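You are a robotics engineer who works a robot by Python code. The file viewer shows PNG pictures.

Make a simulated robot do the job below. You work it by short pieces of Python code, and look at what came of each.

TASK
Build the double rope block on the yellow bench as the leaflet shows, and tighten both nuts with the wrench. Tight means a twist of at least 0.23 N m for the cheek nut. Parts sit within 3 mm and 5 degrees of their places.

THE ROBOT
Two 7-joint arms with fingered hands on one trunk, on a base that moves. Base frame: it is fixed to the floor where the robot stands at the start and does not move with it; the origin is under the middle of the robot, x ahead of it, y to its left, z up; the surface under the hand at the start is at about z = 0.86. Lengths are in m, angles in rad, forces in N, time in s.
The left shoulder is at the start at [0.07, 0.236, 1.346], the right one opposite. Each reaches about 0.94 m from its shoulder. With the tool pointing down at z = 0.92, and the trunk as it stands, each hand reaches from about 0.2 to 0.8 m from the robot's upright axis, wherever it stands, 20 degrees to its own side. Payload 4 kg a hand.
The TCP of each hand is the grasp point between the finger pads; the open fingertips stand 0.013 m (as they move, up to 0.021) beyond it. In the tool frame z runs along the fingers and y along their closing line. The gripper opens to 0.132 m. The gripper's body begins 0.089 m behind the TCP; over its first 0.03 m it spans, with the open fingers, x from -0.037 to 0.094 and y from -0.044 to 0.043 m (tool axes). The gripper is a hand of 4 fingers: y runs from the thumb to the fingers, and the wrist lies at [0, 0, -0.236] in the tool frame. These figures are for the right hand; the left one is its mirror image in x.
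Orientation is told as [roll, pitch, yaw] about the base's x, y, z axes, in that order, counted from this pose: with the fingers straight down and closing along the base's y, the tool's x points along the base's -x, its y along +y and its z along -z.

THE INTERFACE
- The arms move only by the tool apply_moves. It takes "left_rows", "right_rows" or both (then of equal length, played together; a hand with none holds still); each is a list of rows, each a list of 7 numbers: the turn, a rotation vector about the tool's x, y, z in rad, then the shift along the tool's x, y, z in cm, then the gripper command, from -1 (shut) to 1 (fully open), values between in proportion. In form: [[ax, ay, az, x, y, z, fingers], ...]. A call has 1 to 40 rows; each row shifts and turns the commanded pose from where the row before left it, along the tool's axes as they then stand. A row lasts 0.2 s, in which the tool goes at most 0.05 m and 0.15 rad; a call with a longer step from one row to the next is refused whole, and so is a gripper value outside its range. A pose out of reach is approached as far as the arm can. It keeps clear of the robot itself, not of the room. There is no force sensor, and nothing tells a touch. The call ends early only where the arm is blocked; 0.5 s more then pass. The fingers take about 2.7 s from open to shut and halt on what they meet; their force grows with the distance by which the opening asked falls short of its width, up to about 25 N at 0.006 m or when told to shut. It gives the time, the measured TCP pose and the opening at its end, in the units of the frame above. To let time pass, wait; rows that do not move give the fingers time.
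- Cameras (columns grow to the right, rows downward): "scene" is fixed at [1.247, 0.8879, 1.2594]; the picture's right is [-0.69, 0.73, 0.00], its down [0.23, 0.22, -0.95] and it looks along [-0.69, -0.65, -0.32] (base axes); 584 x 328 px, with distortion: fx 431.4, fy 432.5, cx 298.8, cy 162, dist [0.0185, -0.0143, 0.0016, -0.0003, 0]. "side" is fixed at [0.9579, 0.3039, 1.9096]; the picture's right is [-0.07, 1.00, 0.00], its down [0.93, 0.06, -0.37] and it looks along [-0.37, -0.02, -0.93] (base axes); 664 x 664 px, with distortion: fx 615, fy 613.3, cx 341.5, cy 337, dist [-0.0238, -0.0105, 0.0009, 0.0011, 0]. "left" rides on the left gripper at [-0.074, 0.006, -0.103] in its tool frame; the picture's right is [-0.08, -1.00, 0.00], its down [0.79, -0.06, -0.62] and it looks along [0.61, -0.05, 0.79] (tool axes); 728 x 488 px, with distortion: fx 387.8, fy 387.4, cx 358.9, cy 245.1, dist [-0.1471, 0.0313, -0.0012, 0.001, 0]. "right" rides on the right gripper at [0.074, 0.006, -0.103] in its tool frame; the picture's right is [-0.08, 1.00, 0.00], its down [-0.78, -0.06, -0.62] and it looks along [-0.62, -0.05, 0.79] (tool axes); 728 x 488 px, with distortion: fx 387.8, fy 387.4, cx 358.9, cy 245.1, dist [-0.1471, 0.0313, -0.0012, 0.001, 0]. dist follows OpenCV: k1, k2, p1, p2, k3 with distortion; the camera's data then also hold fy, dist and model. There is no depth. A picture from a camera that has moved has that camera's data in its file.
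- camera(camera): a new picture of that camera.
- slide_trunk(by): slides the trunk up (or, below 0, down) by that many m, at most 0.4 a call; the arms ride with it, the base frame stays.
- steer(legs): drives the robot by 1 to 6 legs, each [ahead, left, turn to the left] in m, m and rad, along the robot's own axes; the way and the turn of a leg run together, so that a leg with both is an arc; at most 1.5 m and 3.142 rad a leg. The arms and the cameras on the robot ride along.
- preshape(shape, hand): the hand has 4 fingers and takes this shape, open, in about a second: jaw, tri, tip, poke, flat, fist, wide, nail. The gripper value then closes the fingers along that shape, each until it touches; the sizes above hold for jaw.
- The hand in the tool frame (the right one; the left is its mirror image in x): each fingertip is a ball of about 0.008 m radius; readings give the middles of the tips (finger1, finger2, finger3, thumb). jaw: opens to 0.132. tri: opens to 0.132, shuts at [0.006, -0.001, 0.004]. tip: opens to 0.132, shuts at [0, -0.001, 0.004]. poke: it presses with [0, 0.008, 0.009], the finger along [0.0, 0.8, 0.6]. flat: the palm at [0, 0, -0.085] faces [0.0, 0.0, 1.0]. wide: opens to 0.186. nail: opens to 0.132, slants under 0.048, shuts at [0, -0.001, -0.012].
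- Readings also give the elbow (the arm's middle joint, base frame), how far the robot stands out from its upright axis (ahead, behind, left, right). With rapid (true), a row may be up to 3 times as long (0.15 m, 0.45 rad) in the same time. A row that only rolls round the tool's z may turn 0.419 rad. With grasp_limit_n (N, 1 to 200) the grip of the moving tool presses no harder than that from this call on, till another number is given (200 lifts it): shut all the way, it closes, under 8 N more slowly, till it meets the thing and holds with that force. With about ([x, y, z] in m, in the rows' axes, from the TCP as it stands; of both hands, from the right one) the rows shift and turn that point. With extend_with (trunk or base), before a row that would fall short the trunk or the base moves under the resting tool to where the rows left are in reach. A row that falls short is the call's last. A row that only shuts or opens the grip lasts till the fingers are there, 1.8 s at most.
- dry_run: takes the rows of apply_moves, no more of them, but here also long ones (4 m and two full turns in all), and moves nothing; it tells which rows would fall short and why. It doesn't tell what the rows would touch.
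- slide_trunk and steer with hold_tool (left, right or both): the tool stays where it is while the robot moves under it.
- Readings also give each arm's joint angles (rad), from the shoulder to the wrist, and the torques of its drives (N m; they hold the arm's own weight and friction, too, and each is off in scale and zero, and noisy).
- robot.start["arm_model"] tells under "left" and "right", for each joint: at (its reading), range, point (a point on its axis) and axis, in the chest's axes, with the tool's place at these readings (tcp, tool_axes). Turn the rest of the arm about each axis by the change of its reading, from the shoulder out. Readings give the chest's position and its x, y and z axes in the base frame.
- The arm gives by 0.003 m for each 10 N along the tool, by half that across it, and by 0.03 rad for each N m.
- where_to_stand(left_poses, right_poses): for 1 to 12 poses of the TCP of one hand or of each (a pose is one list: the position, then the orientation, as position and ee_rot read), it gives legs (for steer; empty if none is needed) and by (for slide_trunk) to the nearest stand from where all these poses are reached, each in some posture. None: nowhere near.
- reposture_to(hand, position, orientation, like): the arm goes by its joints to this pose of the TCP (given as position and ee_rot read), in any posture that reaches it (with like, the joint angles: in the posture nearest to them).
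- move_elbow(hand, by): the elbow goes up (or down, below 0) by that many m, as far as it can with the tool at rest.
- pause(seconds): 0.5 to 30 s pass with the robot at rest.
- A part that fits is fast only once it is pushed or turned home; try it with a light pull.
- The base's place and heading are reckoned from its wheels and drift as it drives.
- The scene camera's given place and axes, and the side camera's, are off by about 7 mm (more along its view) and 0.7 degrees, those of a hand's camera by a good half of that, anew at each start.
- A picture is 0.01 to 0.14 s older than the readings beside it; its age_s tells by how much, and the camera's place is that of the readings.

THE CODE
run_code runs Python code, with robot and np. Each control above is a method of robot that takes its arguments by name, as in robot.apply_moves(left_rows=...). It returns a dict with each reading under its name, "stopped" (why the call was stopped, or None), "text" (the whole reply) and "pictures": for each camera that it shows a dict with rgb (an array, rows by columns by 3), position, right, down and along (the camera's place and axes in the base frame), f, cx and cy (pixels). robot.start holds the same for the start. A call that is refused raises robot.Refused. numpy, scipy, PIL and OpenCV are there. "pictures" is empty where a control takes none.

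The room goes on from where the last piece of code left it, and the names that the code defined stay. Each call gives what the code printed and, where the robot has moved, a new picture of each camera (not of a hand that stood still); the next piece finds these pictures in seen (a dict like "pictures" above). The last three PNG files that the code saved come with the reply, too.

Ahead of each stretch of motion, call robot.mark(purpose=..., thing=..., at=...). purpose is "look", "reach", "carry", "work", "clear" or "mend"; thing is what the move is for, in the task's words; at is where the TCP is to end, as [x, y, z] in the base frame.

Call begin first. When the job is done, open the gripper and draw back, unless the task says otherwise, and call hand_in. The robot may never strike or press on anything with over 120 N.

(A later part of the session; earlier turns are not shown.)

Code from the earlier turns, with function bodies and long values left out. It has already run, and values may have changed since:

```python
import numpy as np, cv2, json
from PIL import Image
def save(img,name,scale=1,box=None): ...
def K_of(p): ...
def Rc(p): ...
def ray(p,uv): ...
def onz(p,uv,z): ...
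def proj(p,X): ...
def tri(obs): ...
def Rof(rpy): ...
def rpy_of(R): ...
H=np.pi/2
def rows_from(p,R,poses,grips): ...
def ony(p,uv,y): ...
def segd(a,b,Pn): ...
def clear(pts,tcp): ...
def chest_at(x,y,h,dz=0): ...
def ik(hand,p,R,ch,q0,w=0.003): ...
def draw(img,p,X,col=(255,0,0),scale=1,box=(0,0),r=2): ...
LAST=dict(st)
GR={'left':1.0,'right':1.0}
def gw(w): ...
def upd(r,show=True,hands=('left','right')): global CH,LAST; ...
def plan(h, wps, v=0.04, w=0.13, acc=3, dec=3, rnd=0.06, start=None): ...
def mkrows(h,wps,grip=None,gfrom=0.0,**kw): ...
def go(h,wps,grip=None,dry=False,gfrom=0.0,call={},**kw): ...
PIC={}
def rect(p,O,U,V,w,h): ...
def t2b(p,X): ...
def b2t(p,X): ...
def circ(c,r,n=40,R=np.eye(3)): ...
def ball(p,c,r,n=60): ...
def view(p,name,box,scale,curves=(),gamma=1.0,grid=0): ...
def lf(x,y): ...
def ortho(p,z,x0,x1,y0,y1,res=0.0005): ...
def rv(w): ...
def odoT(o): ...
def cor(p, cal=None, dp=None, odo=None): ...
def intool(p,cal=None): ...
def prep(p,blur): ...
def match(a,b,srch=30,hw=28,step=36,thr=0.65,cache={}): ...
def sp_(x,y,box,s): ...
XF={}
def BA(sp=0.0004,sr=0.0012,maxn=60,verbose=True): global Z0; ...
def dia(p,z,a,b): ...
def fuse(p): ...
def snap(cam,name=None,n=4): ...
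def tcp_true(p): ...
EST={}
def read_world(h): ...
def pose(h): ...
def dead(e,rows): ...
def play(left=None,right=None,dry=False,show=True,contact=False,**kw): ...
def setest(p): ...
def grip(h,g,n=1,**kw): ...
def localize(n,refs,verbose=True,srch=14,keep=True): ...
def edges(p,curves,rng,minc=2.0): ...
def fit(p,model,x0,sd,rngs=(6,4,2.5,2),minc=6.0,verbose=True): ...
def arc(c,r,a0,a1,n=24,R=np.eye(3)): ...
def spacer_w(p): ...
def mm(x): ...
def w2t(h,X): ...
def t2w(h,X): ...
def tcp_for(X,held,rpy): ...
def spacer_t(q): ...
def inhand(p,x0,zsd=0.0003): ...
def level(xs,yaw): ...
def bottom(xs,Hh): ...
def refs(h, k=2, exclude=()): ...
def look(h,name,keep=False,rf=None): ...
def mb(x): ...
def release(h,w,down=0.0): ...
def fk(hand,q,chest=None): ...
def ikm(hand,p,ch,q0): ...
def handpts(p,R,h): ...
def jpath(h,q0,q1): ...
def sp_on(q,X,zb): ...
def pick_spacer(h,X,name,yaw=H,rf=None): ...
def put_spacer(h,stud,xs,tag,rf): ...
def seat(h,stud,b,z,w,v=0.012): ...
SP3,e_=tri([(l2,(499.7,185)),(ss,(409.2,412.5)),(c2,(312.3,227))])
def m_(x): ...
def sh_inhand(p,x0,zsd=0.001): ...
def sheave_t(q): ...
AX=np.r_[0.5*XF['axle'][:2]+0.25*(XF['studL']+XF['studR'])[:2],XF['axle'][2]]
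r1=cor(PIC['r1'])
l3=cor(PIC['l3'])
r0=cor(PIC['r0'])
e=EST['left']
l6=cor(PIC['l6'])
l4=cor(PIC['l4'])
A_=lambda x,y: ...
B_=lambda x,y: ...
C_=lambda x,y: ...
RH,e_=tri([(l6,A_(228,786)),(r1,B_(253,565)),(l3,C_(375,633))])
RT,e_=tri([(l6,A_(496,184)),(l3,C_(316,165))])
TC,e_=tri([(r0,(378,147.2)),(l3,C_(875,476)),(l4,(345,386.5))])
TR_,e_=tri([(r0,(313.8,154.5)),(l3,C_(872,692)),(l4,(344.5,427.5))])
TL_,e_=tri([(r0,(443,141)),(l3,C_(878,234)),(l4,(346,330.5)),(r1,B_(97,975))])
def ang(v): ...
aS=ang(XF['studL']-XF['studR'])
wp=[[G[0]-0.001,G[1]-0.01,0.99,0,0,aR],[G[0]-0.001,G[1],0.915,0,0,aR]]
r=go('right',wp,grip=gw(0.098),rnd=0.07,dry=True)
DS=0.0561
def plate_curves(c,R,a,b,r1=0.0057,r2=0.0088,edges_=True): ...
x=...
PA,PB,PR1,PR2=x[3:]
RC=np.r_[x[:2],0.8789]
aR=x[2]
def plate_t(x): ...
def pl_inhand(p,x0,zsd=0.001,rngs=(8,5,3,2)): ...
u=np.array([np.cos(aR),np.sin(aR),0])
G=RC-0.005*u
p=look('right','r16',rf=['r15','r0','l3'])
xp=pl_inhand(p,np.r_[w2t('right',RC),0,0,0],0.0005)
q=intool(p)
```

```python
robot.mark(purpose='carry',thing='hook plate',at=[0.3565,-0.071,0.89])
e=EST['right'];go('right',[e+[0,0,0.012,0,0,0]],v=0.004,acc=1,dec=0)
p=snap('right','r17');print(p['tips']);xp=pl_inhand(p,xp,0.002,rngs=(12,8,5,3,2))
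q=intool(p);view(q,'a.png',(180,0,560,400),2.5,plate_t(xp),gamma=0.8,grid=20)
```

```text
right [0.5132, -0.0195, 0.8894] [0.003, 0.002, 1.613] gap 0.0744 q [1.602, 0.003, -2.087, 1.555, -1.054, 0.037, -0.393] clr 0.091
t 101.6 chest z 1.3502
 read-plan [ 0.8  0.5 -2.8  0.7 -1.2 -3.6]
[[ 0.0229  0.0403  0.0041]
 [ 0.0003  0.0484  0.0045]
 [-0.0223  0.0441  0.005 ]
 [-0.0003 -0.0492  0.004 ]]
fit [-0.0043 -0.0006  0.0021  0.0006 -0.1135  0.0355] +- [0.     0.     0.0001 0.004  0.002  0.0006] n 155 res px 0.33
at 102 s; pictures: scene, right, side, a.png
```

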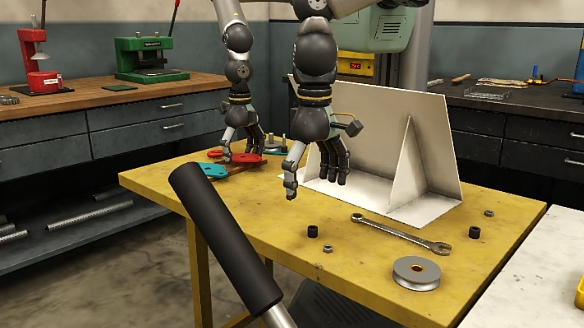

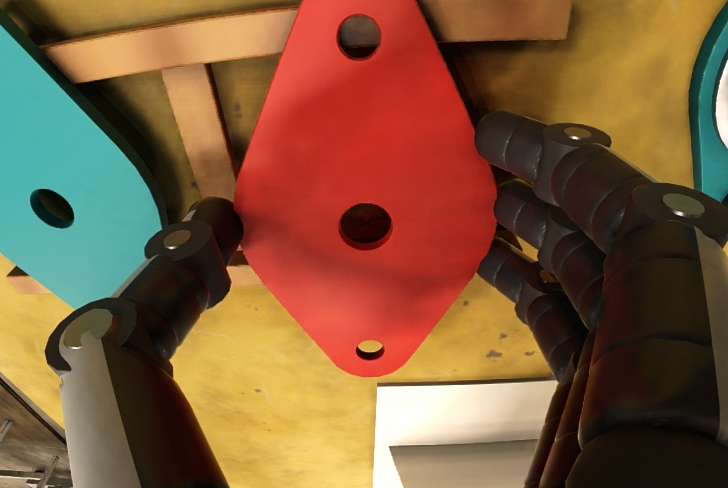

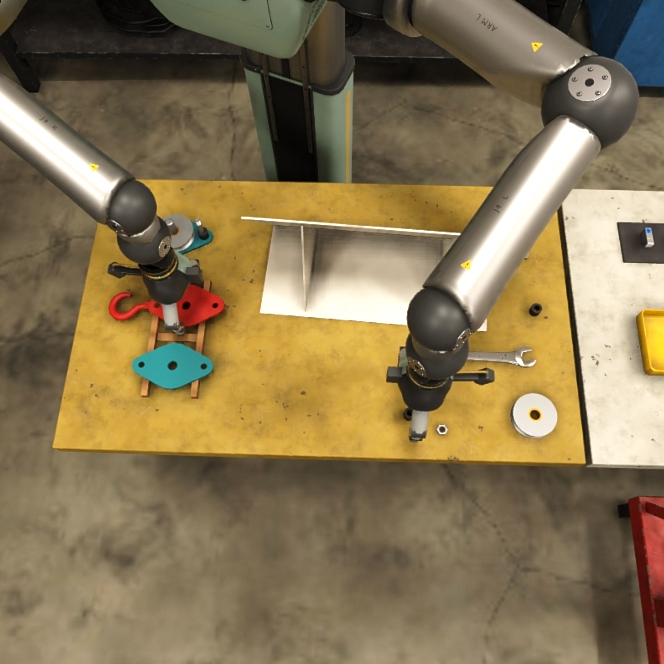

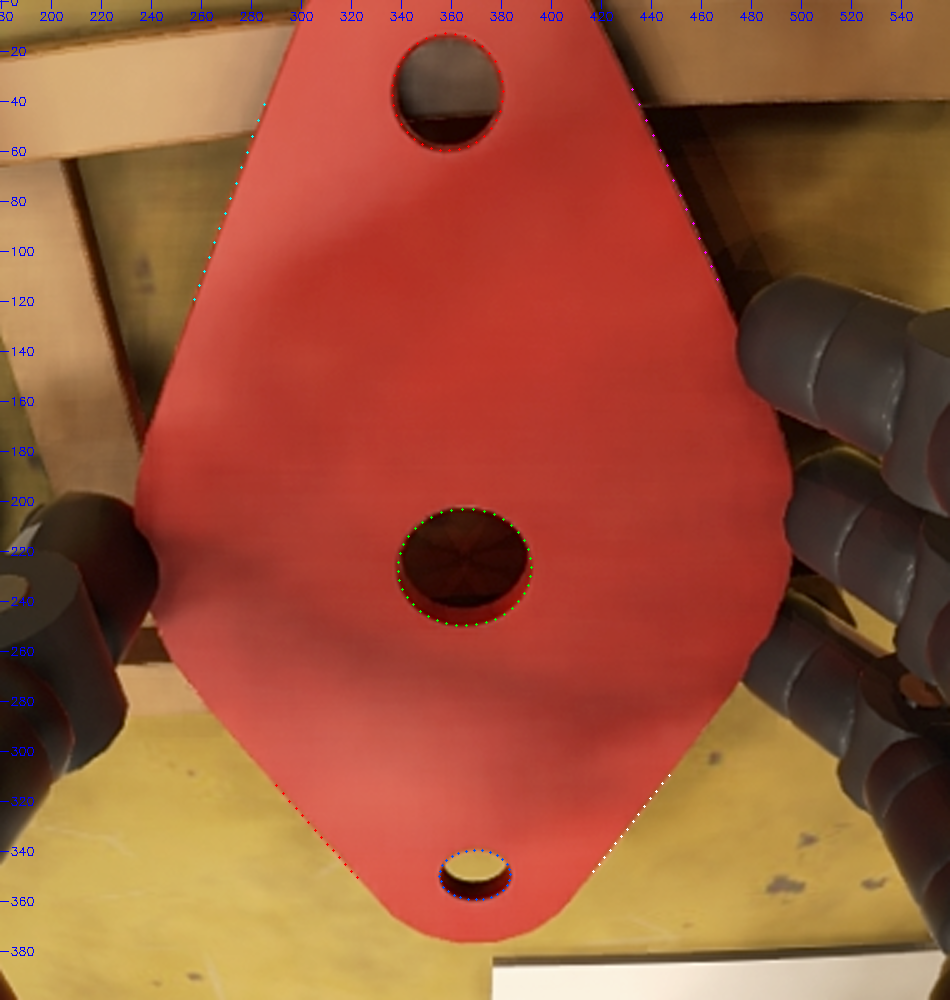

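```python
robot.mark(purpose='mend',thing='hook plate',at=[0.5135,-0.0255,0.8805])
e=EST['right'];t=e.copy();t[2]=0.8812
go('right',[t],v=0.004,acc=0,dec=1,call=dict(grasp_limit_n=8))
release('right',0.094);print(LAST['right_finger_gap'])
p=look('right','r18',rf=['r15','r0','l3']);q=cor(p)
x=fit(q,lambda x:plate_curves(np.r_[x[:2],0.8789],rv([0,0,x[2]]),PA,PB,PR1,PR2),[RC[0],RC[1],aR],[.003,.003,.05],rngs=(16,8,4,2,1.5))
view(q,'a.png',(180,0,560,400),2.5,plate_curves(np.r_[x[:2],0.8789],rv([0,0,x[2]]),PA,PB,PR1,PR2),gamma=0.8,grid=20)
```

```text
right [0.5124, -0.0186, 0.8827] [0.002, 0.004, 1.611] gap 0.0742 q [1.6, -0.01, -2.114, 1.539, -1.031, 0.044, -0.391] clr 0.091
t 102.4 chest z 1.3506
 read-plan [-0.3  1.2  1.5 -0.6  1.3 -4.1]
0.0962
r18 r15 135 [ 0.2 -1.4]
r18 r0 100 [ 0.1 -1.4]
r18 l3 81 [ 0.3 -1.1]
r18 dp [ 0.7 -0.4 -0.1 -1.5  0.6  1.2] +- [0.1 0.1 0.1 0.2 0.2 0.3] res 0.25 TCP [ 0.5134 -0.0186  0.8815  0.0019  0.0029  1.6166]
fit [ 0.5146 -0.0136  1.5664] +- [0.     0.     0.0007] n 128 res px 0.35
at 104 s; pictures: scene, right, side, a.png
```

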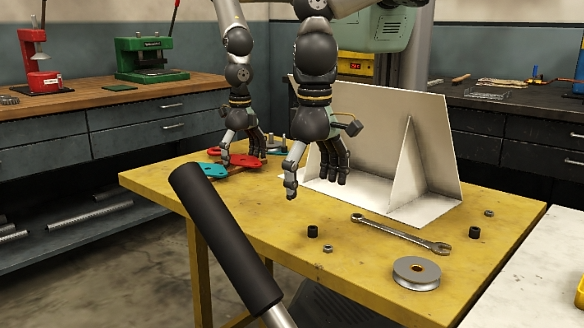

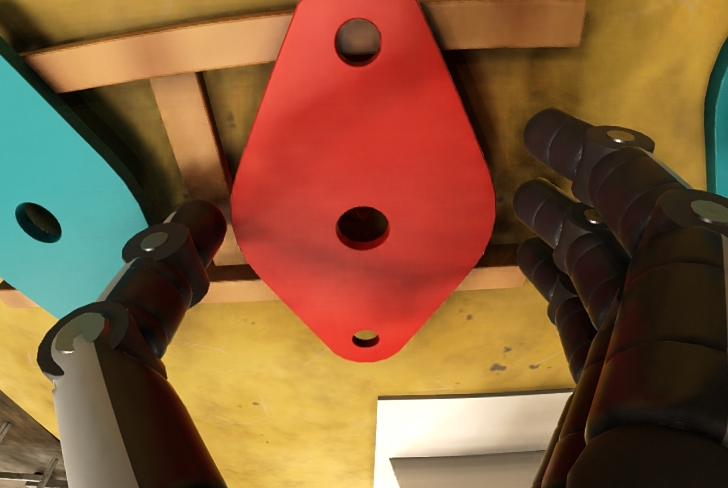

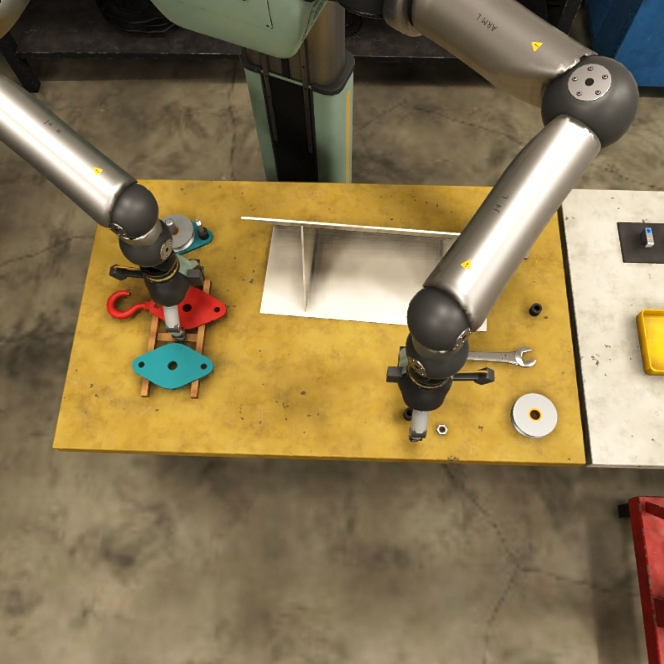

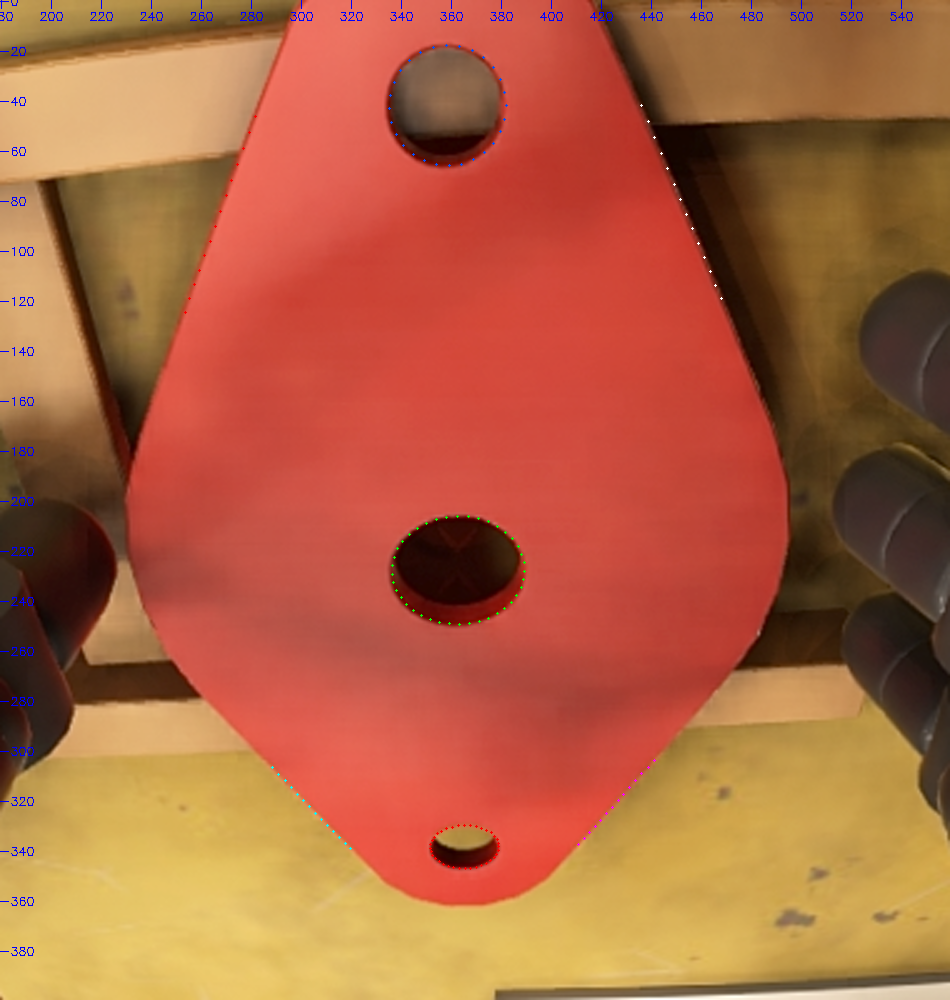

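```python
RC=np.r_[x[:2],0.8789];aR=x[2];u=np.array([np.cos(aR),np.sin(aR),0]);G=RC-0.0125*u
rpy=rpy_of(Rof([0,0,aR])@rv([0,-0.05,0]))
go('right',[np.r_[G[0]-0.0003,G[1],0.8803,rpy]],v=0.005,w=0.03,acc=0,dec=1,call=dict(show=False))
grip('right',-1,grasp_limit_n=25);print(LAST['right_fingertips'])
upd(robot.pause(seconds=0.6),hands=('right',));print(LAST['right_fingertips'])
p=look('right','r19',rf=['r15','r0','l3'])
xp=pl_inhand(p,np.r_[w2t('right',RC),0,0.05,0],0.001,rngs=(14,8,5,3,2));print(t2w('right',xp[:3]))
q=intool(p);view(q,'a.png',(180,0,560,400),2.5,plate_t(xp),gamma=0.8,grid=20)
```

```text
right [0.5144, -0.0276, 0.8804] [-0.004, -0.047, 1.561] gap 0.0767 q [1.587, 0.056, -2.103, 1.567, -0.993, 0.026, -0.38] clr 0.11
t 106.6 chest z 1.3504
 read-plan [ 0.6 -0.2  0.1 -2.4  1.8 -1.6]
[[0.0229, 0.0369, 0.0051], [0.0001, 0.0484, 0.0053], [-0.0232, 0.0478, 0.0051], [0.0002, -0.0522, 0.0031]]
right [0.5144, -0.027, 0.8818] [-0.002, -0.047, 1.561] gap 0.0727 q [1.587, 0.056, -2.103, 1.567, -0.993, 0.028, -0.382] clr 0.111
t 107.2 chest z 1.3504
[[0.0232, 0.0346, 0.0044], [0.0, 0.0457, 0.0051], [-0.0229, 0.0468, 0.0048], [0.0002, -0.0477, 0.0029]]
r19 r15 180 [-0.4 -2.5]
r19 r0 122 [-0.4 -2.5]
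r19 l3 84 [-0.2 -2. ]
r19 dp [ 0.2  0.1 -1.  -0.7 -1.1  0.2] +- [0.1 0.1 0.1 0.1 0.2 0.2] res 0.36 TCP [ 0.5146 -0.0268  0.8802 -0.0036 -0.046   1.5638]
fit [-0.0132 -0.0002  0.0015 -0.0072  0.0503 -0.0031] +- [0.0001 0.     0.0001 0.0036 0.0016 0.0009] n 162 res px 0.36
[ 0.5149 -0.0135  0.8793]
at 107 s; pictures: scene, right, side, a.png
```

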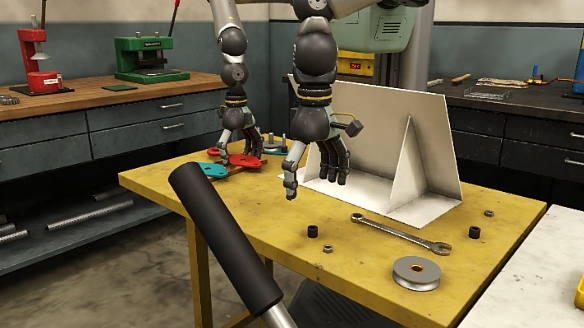

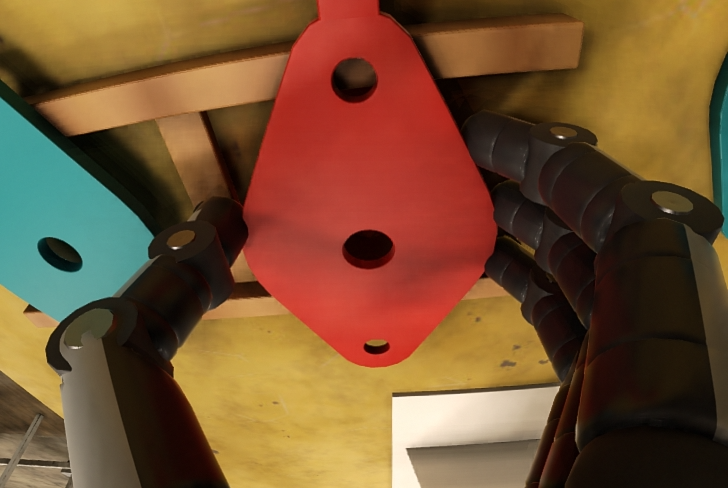

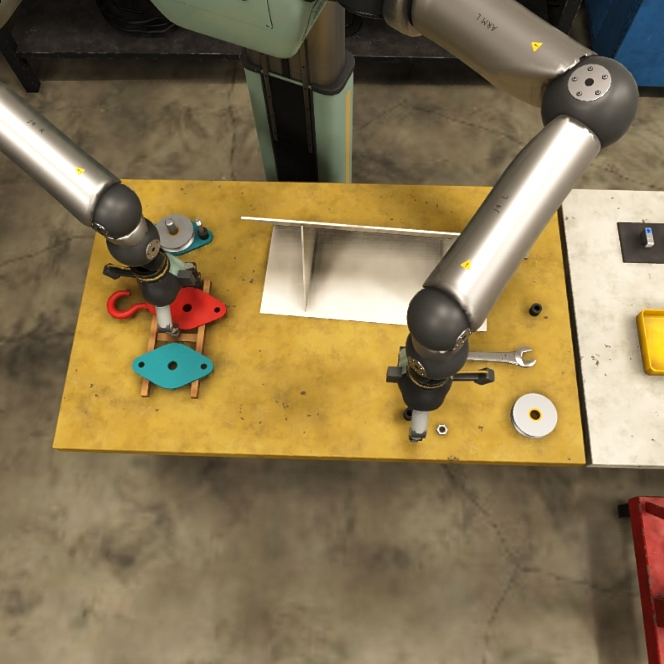

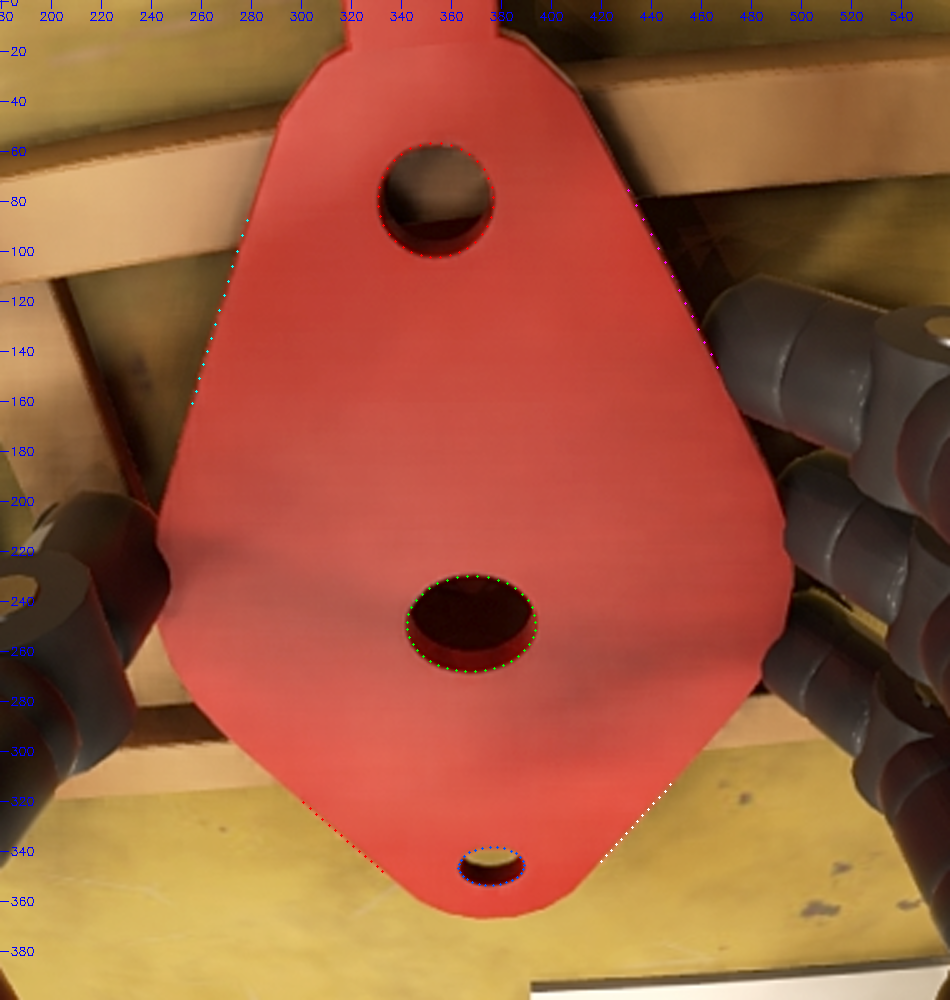

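```python
robot.mark(purpose='carry',thing='hook plate',at=[0.357,-0.079,0.89])
e=EST['right'];go('right',[e+[0,0,0.016,0,0,0]],v=0.005,acc=1,dec=1)
p=snap('right','r20');print(p['tips']);xp=pl_inhand(p,xp,0.002,rngs=(12,8,5,3,2))
q=intool(p);view(q,'a.png',(180,0,560,400),2,plate_t(xp),gamma=0.8,grid=20)
```

```text
right [0.5126, -0.0272, 0.8962] [-0.004, -0.053, 1.559] gap 0.0721 q [1.613, 0.072, -2.08, 1.599, -1.011, 0.04, -0.368] clr 0.111
t 108.6 chest z 1.3504
 read-plan [-1.1  0.8  0.  -0.4 -7.  -2.1]
[[ 0.0231  0.035   0.0054]
 [ 0.      0.0457  0.0051]
 [-0.0229  0.0468  0.0048]
 [ 0.0002 -0.0477  0.0029]]
fit [-0.0135 -0.0002 -0.0004 -0.0048 -0.1312 -0.0074] +- [0.0001 0.     0.0001 0.0041 0.0021 0.0007] n 147 res px 0.33
at 109 s; pictures: scene, right, side, a.png
```

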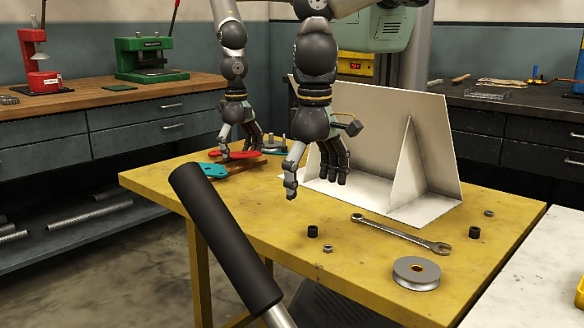

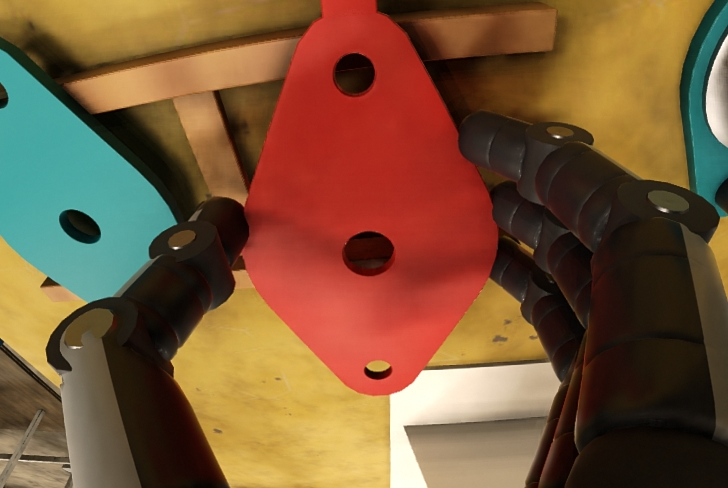

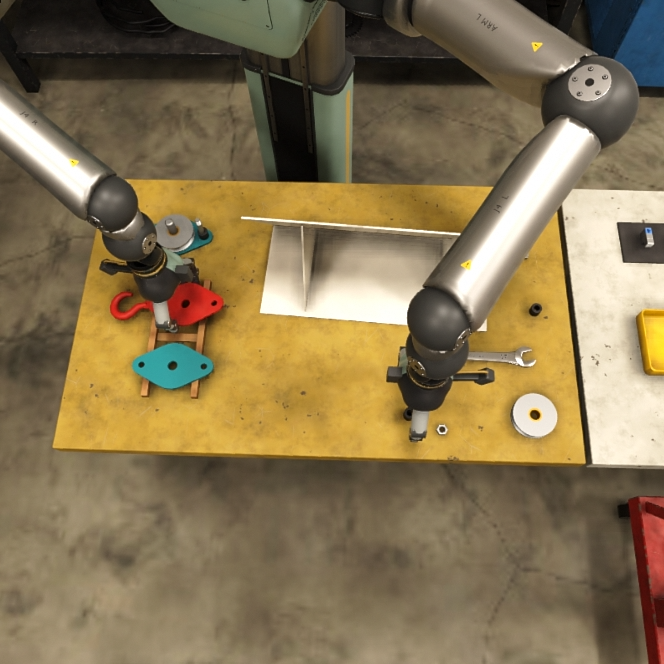

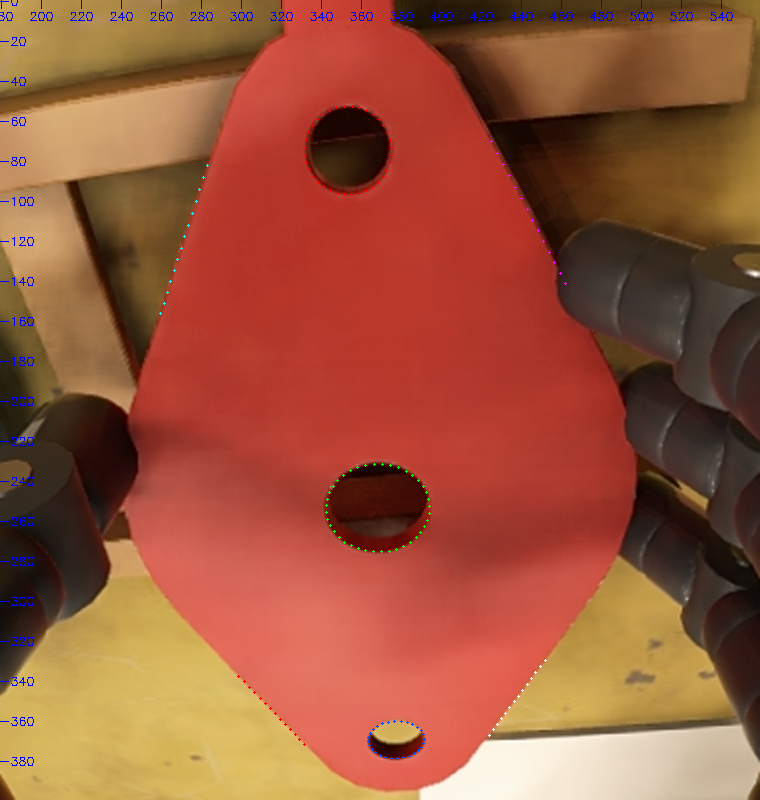

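```python
robot.mark(purpose='mend',thing='hook plate',at=[0.5146,-0.0268,0.881])
e=EST['right'];t=e.copy();t[2]=0.8812
go('right',[t],v=0.005,acc=0,dec=1,call=dict(grasp_limit_n=8))
release('right',0.094);print(LAST['right_finger_gap'])
p=look('right','r21',rf=['r15','r0','l3']);q=cor(p)
x=fit(q,lambda x:plate_curves(np.r_[x[:2],0.8789],rv([0,0,x[2]]),PA,PB,PR1,PR2),[RC[0],RC[1],aR],[.003,.003,.05],rngs=(16,8,4,2,1.5))
RC=np.r_[x[:2],0.8789];aR=x[2]
view(q,'a.png',(180,0,560,400),2,plate_curves(RC,rv([0,0,aR]),PA,PB,PR1,PR2),gamma=0.8,grid=20)
u=np.array([np.cos(aR),np.sin(aR),0]);TH=0.33
Rg=Rof([0,0,aR])@rv([0,-TH,0]);F2=RC-0.013*u;F2[2]=0.8767-0.001
tg=np.r_[F2-Rg@np.array([0,0,0.005]),rpy_of(Rg)];print(tg)
for T in([0.023,0.055,0.005],[0,0.055,0.005],[-0.023,0.055,0.005],[0,-0.057,0.0035],[0.094,0,-0.103]): print(tg[:3]+Rg@np.array(T))
go('right',[tg],v=0.01,w=0.08,acc=1,dec=1,dry=True)
# also at the block
t2=tg+np.r_[AX[0]-RC[0],AX[1]-RC[1],0.07,0,0,0];t3=t2-[0,0,0.06,0,0,0]
go('right',[tg,tg+[0,0,0.08,0,0,0],t2,t3],dry=True)
```

```text
right [0.5115, -0.0275, 0.883] [-0.004, -0.046, 1.561] gap 0.073 q [1.588, 0.054, -2.096, 1.569, -1.002, 0.028, -0.379] clr 0.108
t 109.9 chest z 1.3505
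 read-plan [-1.8  0.2  1.8 -0.2  2.8  0.7]
0.0937
r21 r15 188 [-0.8 -0.9]
r21 r0 117 [-0.7 -0.8]
r21 l3 80 [-0.5 -0.5]
r21 dp [ 0.   0.5 -0.2 -1.1  0.3  1.3] +- [0.1 0.1 0.1 0.1 0.2 0.2] res 0.32 TCP [ 0.5139 -0.0258  0.8819 -0.0047 -0.0466  1.5636]
fit [ 0.5149 -0.0114  1.5642] +- [0.     0.     0.0008] n 134 res px 0.3
[ 0.5148 -0.026   0.8804  0.     -0.33    1.5642]
[ 0.4597 -0.0458  0.8682]
[ 0.4599 -0.024   0.8757]
[ 0.46   -0.0023  0.8832]
[ 0.5719 -0.0252  0.8771]
[ 0.514  -0.1483  0.9474]
5 every row is in reach
right fingertips at the last pose, as now bent (base frame): [[0.46, -0.047, 0.868], [0.459, -0.025, 0.875], [0.459, -0.003, 0.882], [0.571, -0.026, 0.876]]
12 every row is in reach
right fingertips at the last pose, as now bent (base frame): [[0.301, -0.101, 0.878], [0.3, -0.08, 0.885], [0.301, -0.058, 0.892], [0.412, -0.081, 0.886]]
at 111 s; pictures: scene, right, side, a.png
```

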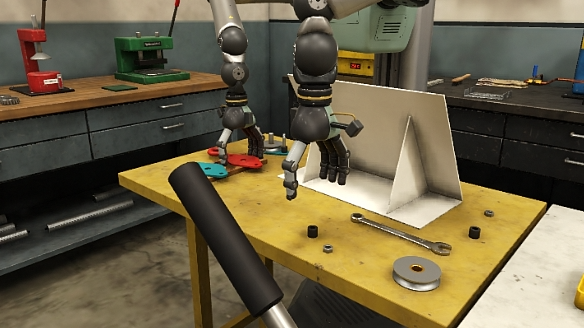

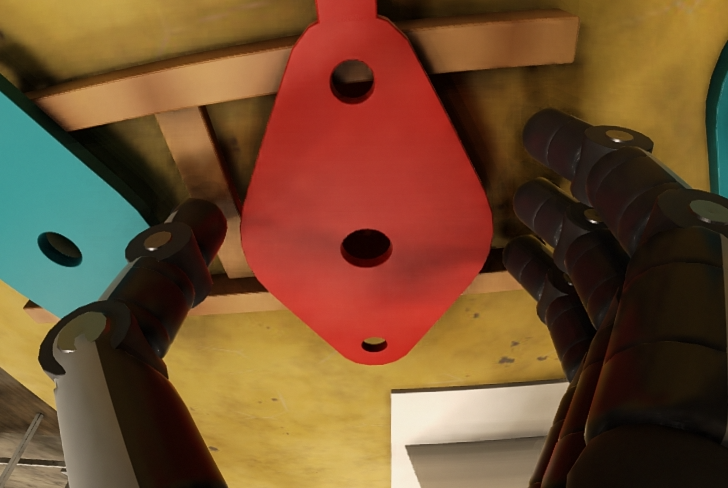

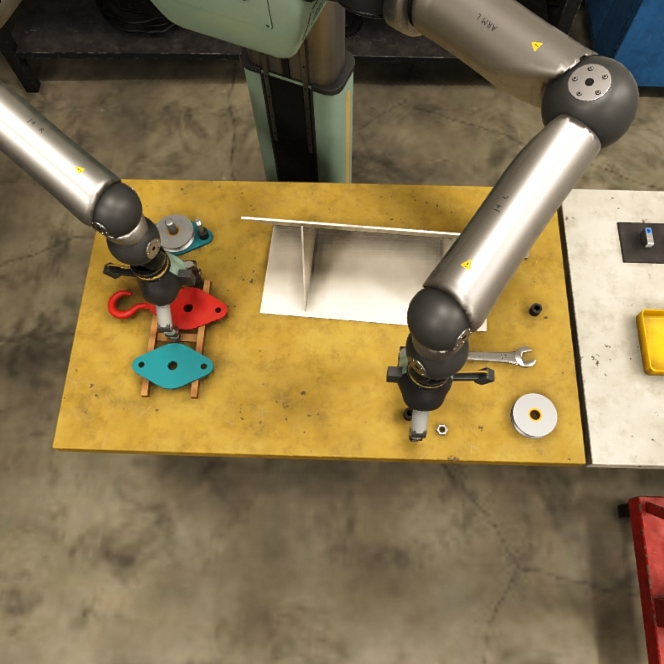

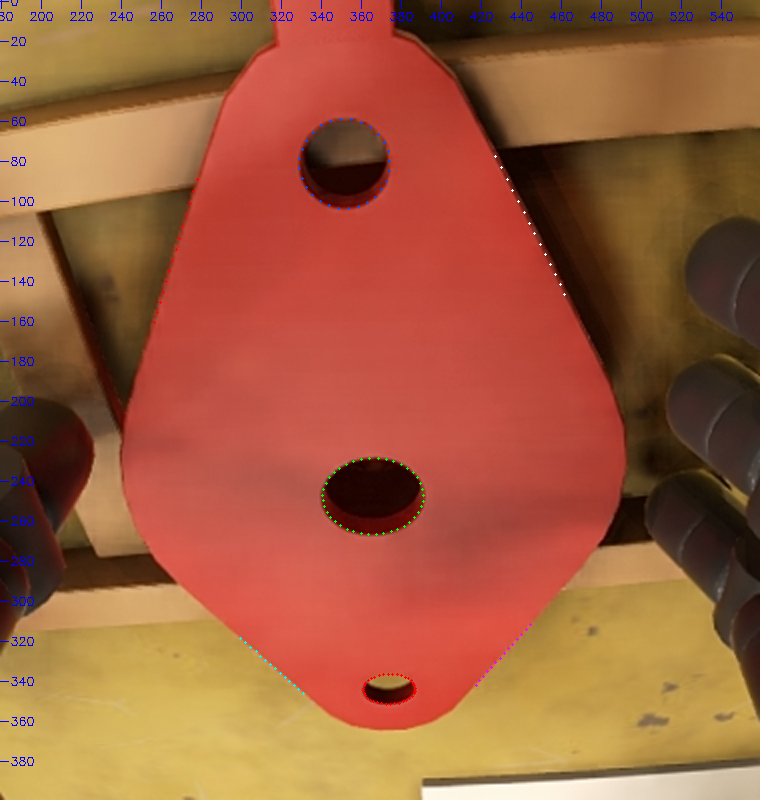

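```python
F2=RC-0.016*u;F2[2]=0.8767-0.0008
tg=np.r_[F2-Rg@np.array([0,0,0.005]),rpy_of(Rg)]
go('right',[tg],v=0.01,w=0.08,acc=1,dec=1)
p=look('right','r22',rf=['r15','r0','l3']);e=EST['right']
print([t2w('right',T).round(4) for T in p['tips']])
```

```text
right [0.5145, -0.0299, 0.8831] [0.005, -0.332, 1.557] gap 0.0937 q [1.522, 0.278, -2.056, 1.607, -0.794, 0.115, -0.559] clr 0.171
t 112.7 chest z 1.3493
 read-plan [ 0.5  0.3  2.5  5.  -2.  -4.6]
r22 r15 133 [-1.7 -4.9]
r22 r0 97 [-1.7 -4.8]
r22 l3 75 [-1.7 -4.1]
r22 dp [-0.4  0.1 -1.2 -1.4  0.2  0.5] +- [0.1 0.1 0.1 0.1 0.2 0.4] res 0.48 TCP [ 0.515  -0.0291  0.8814  0.0061 -0.3312  1.56  ]
[array([ 0.4597, -0.0485,  0.8694]), array([ 0.4602, -0.0277,  0.8765]), array([ 0.4602, -0.0054,  0.8839]), array([ 0.5719, -0.0287,  0.8774])]
at 113 s; pictures: scene, right, side
```

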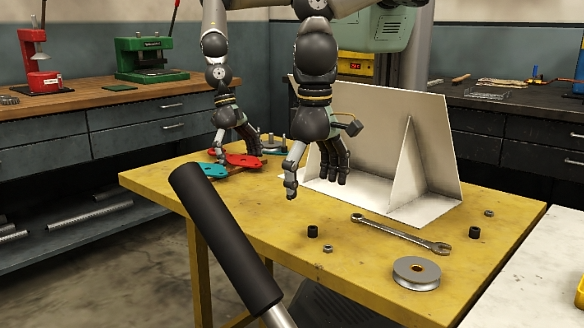

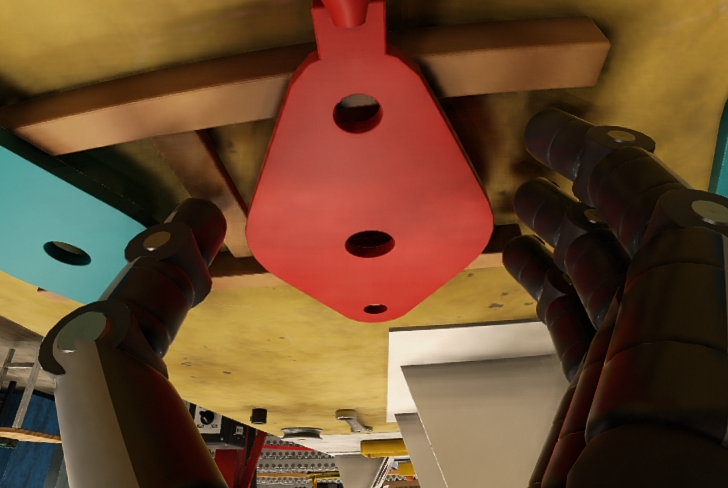

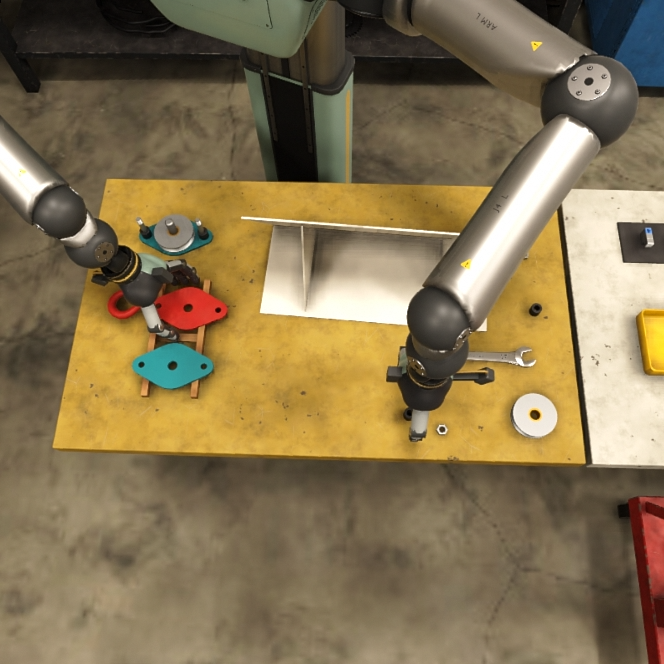

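```python
d=Rof(EST['right'][3:]).T@np.array([0,0,-0.0007])*100
g=gw(0.044)
play(right=[[0,0,0,*map(float,d),g]]+[[0.]*6+[g]]*7,grasp_limit_n=22);print(LAST['right_fingertips'])
p=look('right','r23',rf=['r15','r0','l3'])
xp=pl_inhand(p,np.r_[w2t('right',RC),0,TH,0],0.001,rngs=(12,8,5,3,2));print(t2w('right',xp[:3]))
def tips_in_plate(p,xp): return((p['tips']-xp[:3])@rv(xp[3:6])*1000).round(1)
print(tips_in_plate(p,xp))
q=intool(p);view(q,'a.png',(180,0,560,340),3,plate_t(xp),gamma=0.7,grid=20)
```

```text
right [0.513, -0.0306, 0.8816] [0.015, -0.335, 1.555] gap 0.0668 q [1.522, 0.278, -2.056, 1.602, -0.796, 0.127, -0.562] clr 0.172
t 114.9 chest z 1.3493
 read-plan [-1.1 -0.3  0.9  8.9 -3.8 -2.3]
[[0.0228, 0.033, 0.0048], [0.0002, 0.0447, 0.0051], [-0.0232, 0.0431, 0.0048], [-0.0001, -0.0448, 0.0033]]
r23 r15 219 [ 0.5 -0.5]
r23 r0 113 [ 0.5 -0.4]
r23 l3 69 [ 0.4 -0.4]
r23 dp [ 0.4  0.4 -0.3  0.5  0.5 -1.1] +- [0.1 0.1 0.1 0.1 0.1 0.2] res 0.58 TCP [ 0.5144 -0.0296  0.8814  0.0148 -0.3352  1.5564]
fit [-0.0181  0.0011  0.0089  0.0122  0.3324 -0.0434] +- [0.0001 0.     0.0001 0.0026 0.0013 0.0013] n 163 res px 0.36
[ 0.5134 -0.0096  0.879 ]
[[ 38.7  33.7   8.8]
 [ 16.8  44.4   1.5]
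 [ -5.2  41.7  -6.4]
 [ 20.7 -45.1   1.4]]
at 115 s; pictures: scene, right, side, a.png
```

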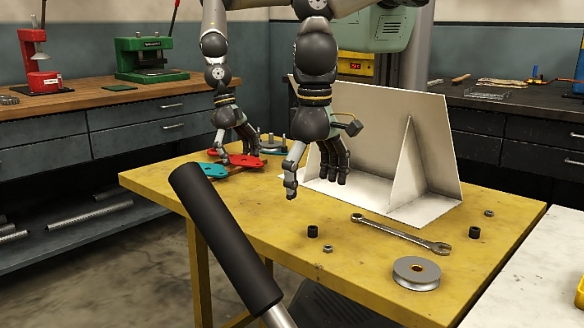

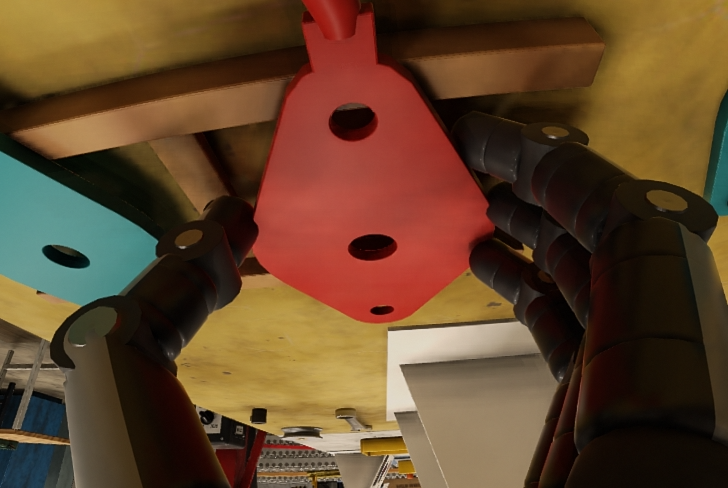

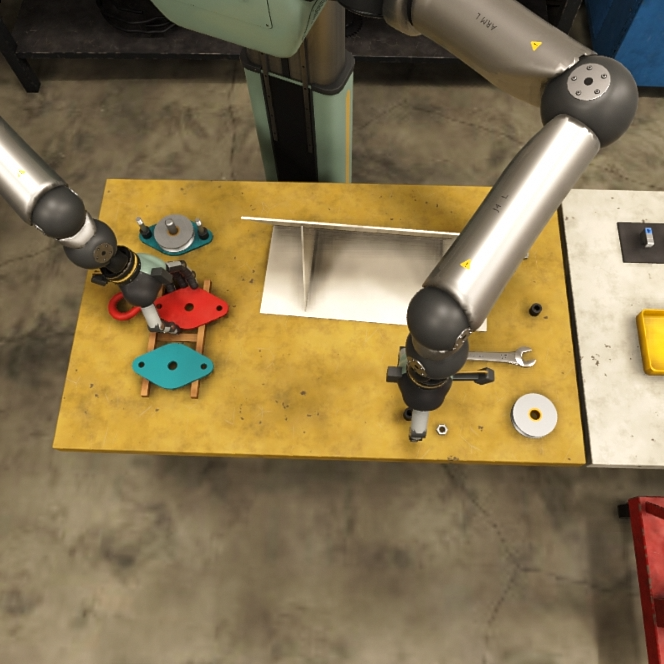

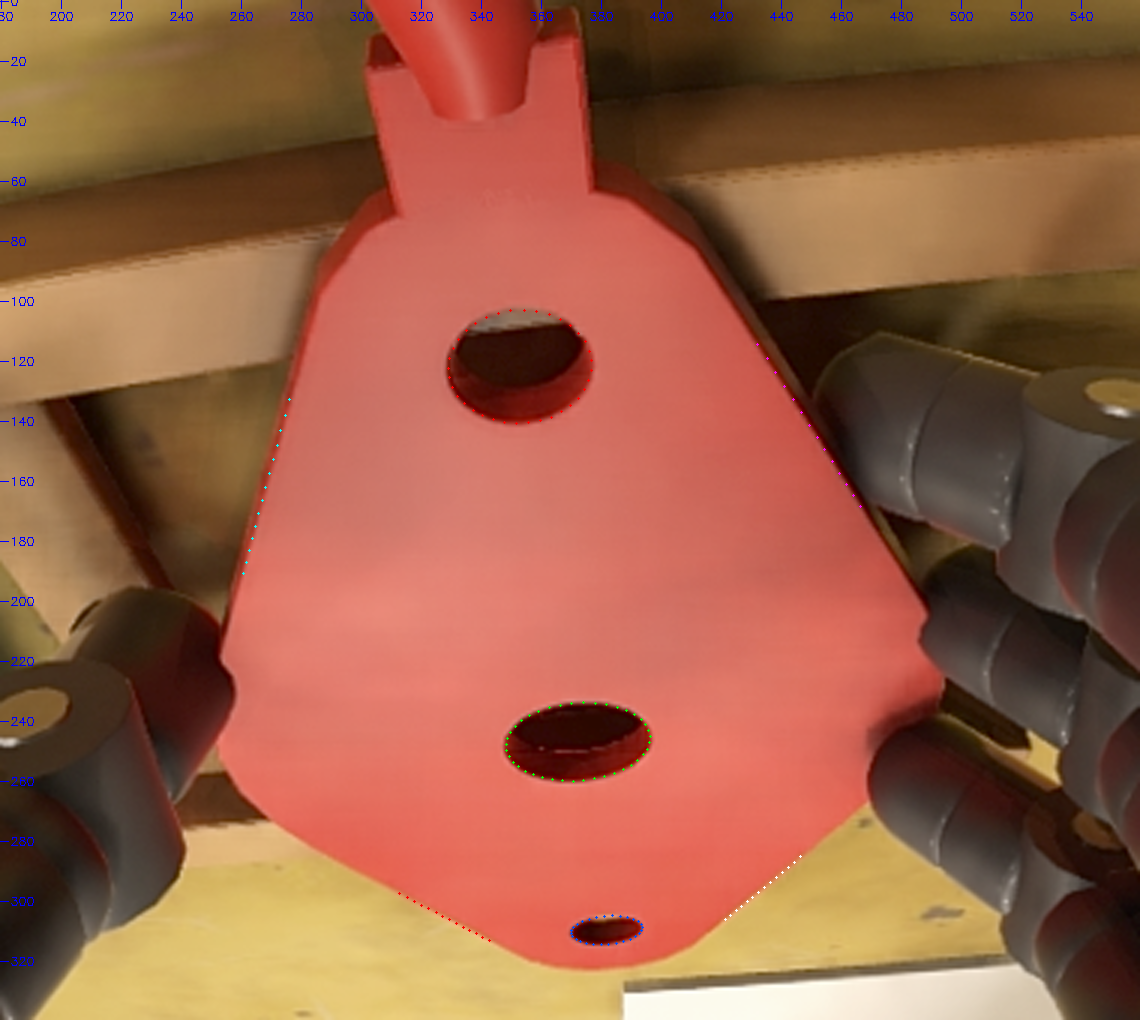

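```python
robot.mark(purpose='carry',thing='hook plate',at=[0.357,-0.085,0.89])
e=EST['right'];go('right',[e+[0,0,0.018,0,0,0]],v=0.005,acc=1,dec=1)
p=look('right','r24',rf=['r15','r0','l3']);xp=pl_inhand(p,xp,0.002,rngs=(12,8,5,3,2));print(tips_in_plate(p,xp))
def plate_world(xp,h='right'):
    R=Rof(EST[h][3:])@rv(xp[3:6]);return t2w(h,xp[:3]),R
c,R=plate_world(xp);print(c,rpy_of(R))
q=intool(p);view(q,'a.png',(180,0,560,340),2.5,plate_t(xp),gamma=0.7,grid=20)
```

```text
right [0.5131, -0.0302, 0.8975] [0.004, -0.332, 1.56] gap 0.0429 q [1.55, 0.293, -2.039, 1.646, -0.815, 0.119, -0.541] clr 0.166
t 116.4 chest z 1.3492
 read-plan [ -0.4   0.6  -1.9 -10.8   3.2   6.2]
r24 r15 200 [ 0.1 -0.9]
r24 r0 105 [ 0.1 -0.7]
r24 l3 54 [ 0.  -0.6]
r24 dp [ 0.1  0.  -0.1 -0.4  0.2 -0.6] +- [0.1 0.1 0.1 0.1 0.2 0.2] res 0.53 TCP [ 0.5141 -0.0291  0.8974  0.0039 -0.3313  1.5617]
fit [-0.0182  0.0003  0.0097 -0.2522  0.3697  0.0595] +- [0.0004 0.0001 0.0006 0.0092 0.0049 0.0036] n 34 res px 0.38
[[ 40.5  25.7  17.4]
 [ 18.3  27.8  10.1]
 [ -2.5  29.7   0.9]
 [ 18.6 -29.   -6.8]]
[ 0.514  -0.0087  0.8942] [0.2606 0.042  1.5514]
at 116 s; pictures: scene, right, side, a.png
```

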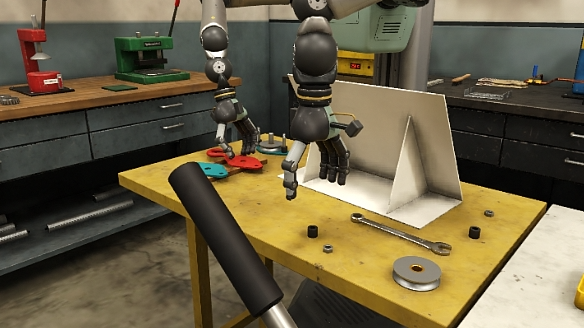

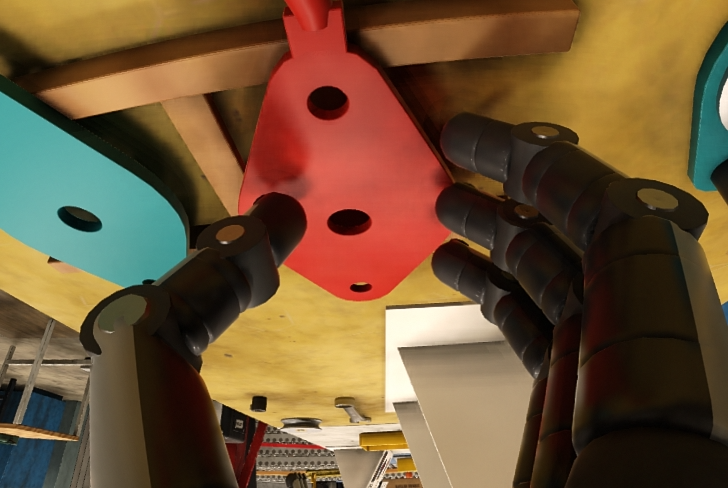

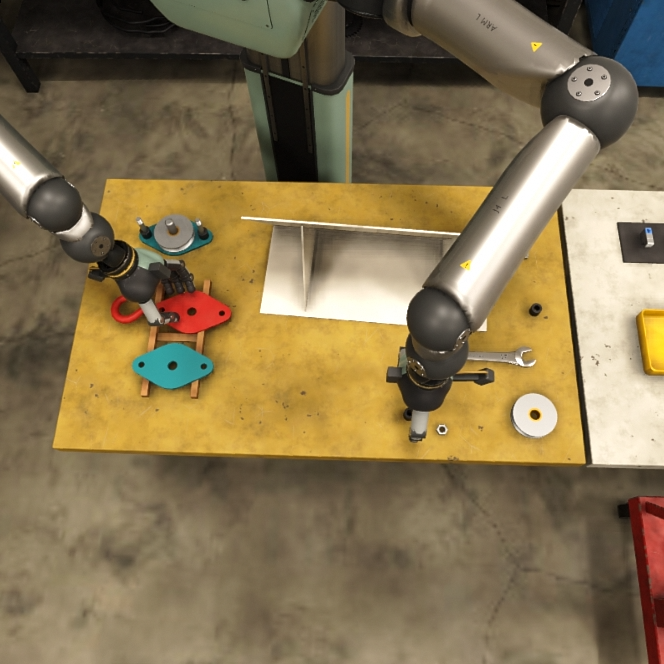

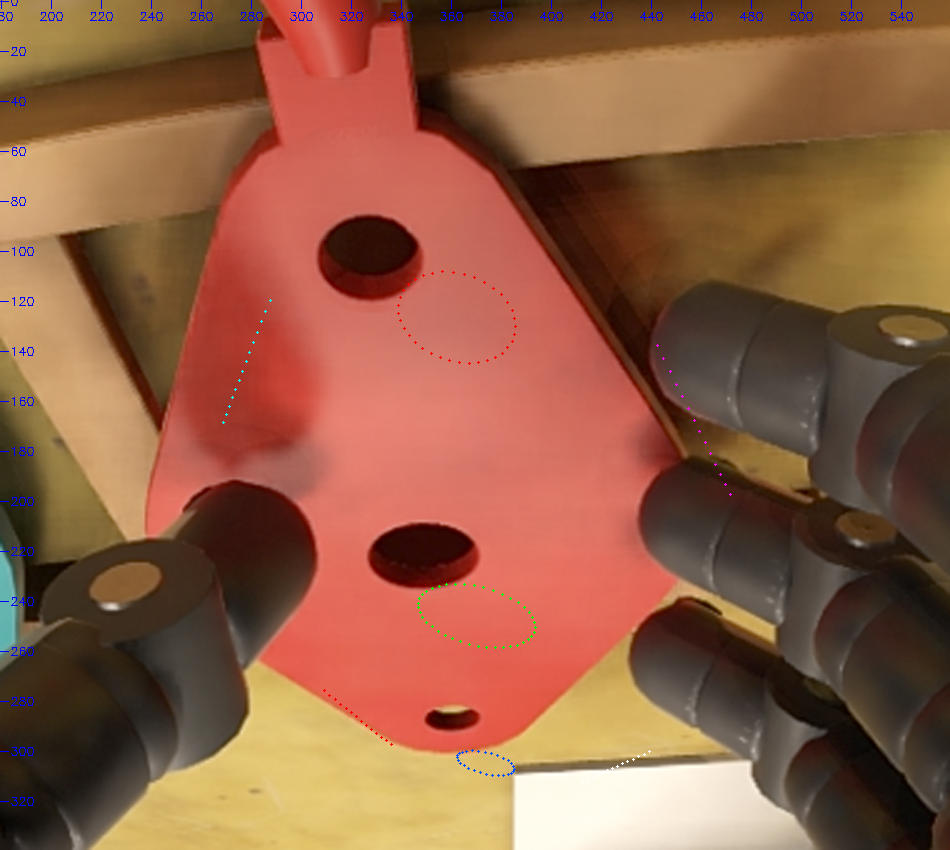

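```python
p=PIC['r24'];q=cor(p);b_=(180,0)
c0=onz(q,sp_(424,555,b_,2.5),0.8789);h0=onz(q,sp_(371,257,b_,2.5),0.8789);a0=ang(c0-h0);print(c0,h0,a0)
def hol(x): return plate_curves(np.r_[x[:2],0.8789],rv([0,0,x[2]]),PA,PB,PR1,PR2,edges_=False)
x=fit(q,hol,[c0[0],c0[1],a0],[.003,.003,.05],rngs=(5,3,2));RC=np.r_[x[:2],0.8789];aR=x[2]
print('gap',np.linalg.norm((TC-RC)[:2])-0.0854)
# hook shape in plate coordinates from earlier pictures
im=ortho(cor(PIC['r4']),0.8767,0.45,0.58,-0.18,-0.05,0.0002);im2=ortho(cor(PIC['l3']),0.8767,0.45,0.58,-0.18,-0.05,0.0002)
for I in(im,im2):
    for k in range(0,650,50):
        cv2.line(I,(k,0),(k,650),(0,0,255),1);cv2.line(I,(0,k),(650,k),(0,0,255),1)
        cv2.putText(I,'%.0f'%(-180+k*0.2),(k+2,12),0,0.4,(0,0,0),1);cv2.putText(I,'%.0f'%(450+k*0.2),(2,k+12),0,0.4,(0,0,0),1)
Image.fromarray(np.hstack([im,im2])).save('a.png')
s4=snap('side','s4',6);Image.fromarray(ortho(cor(s4),0.8789,0.43,0.70,-0.2,0.1,0.0003)).save('b.png')
```

```text
[ 0.5217 -0.0039  0.8789] [ 0.5221 -0.0599  0.8789] 1.578057944802646
fit [ 0.5219 -0.0035  1.5778] +- [0.     0.     0.0011] n 104 res px 0.36
gap 0.02272685701894843
at 116 s; pictures: a.png, b.png
```

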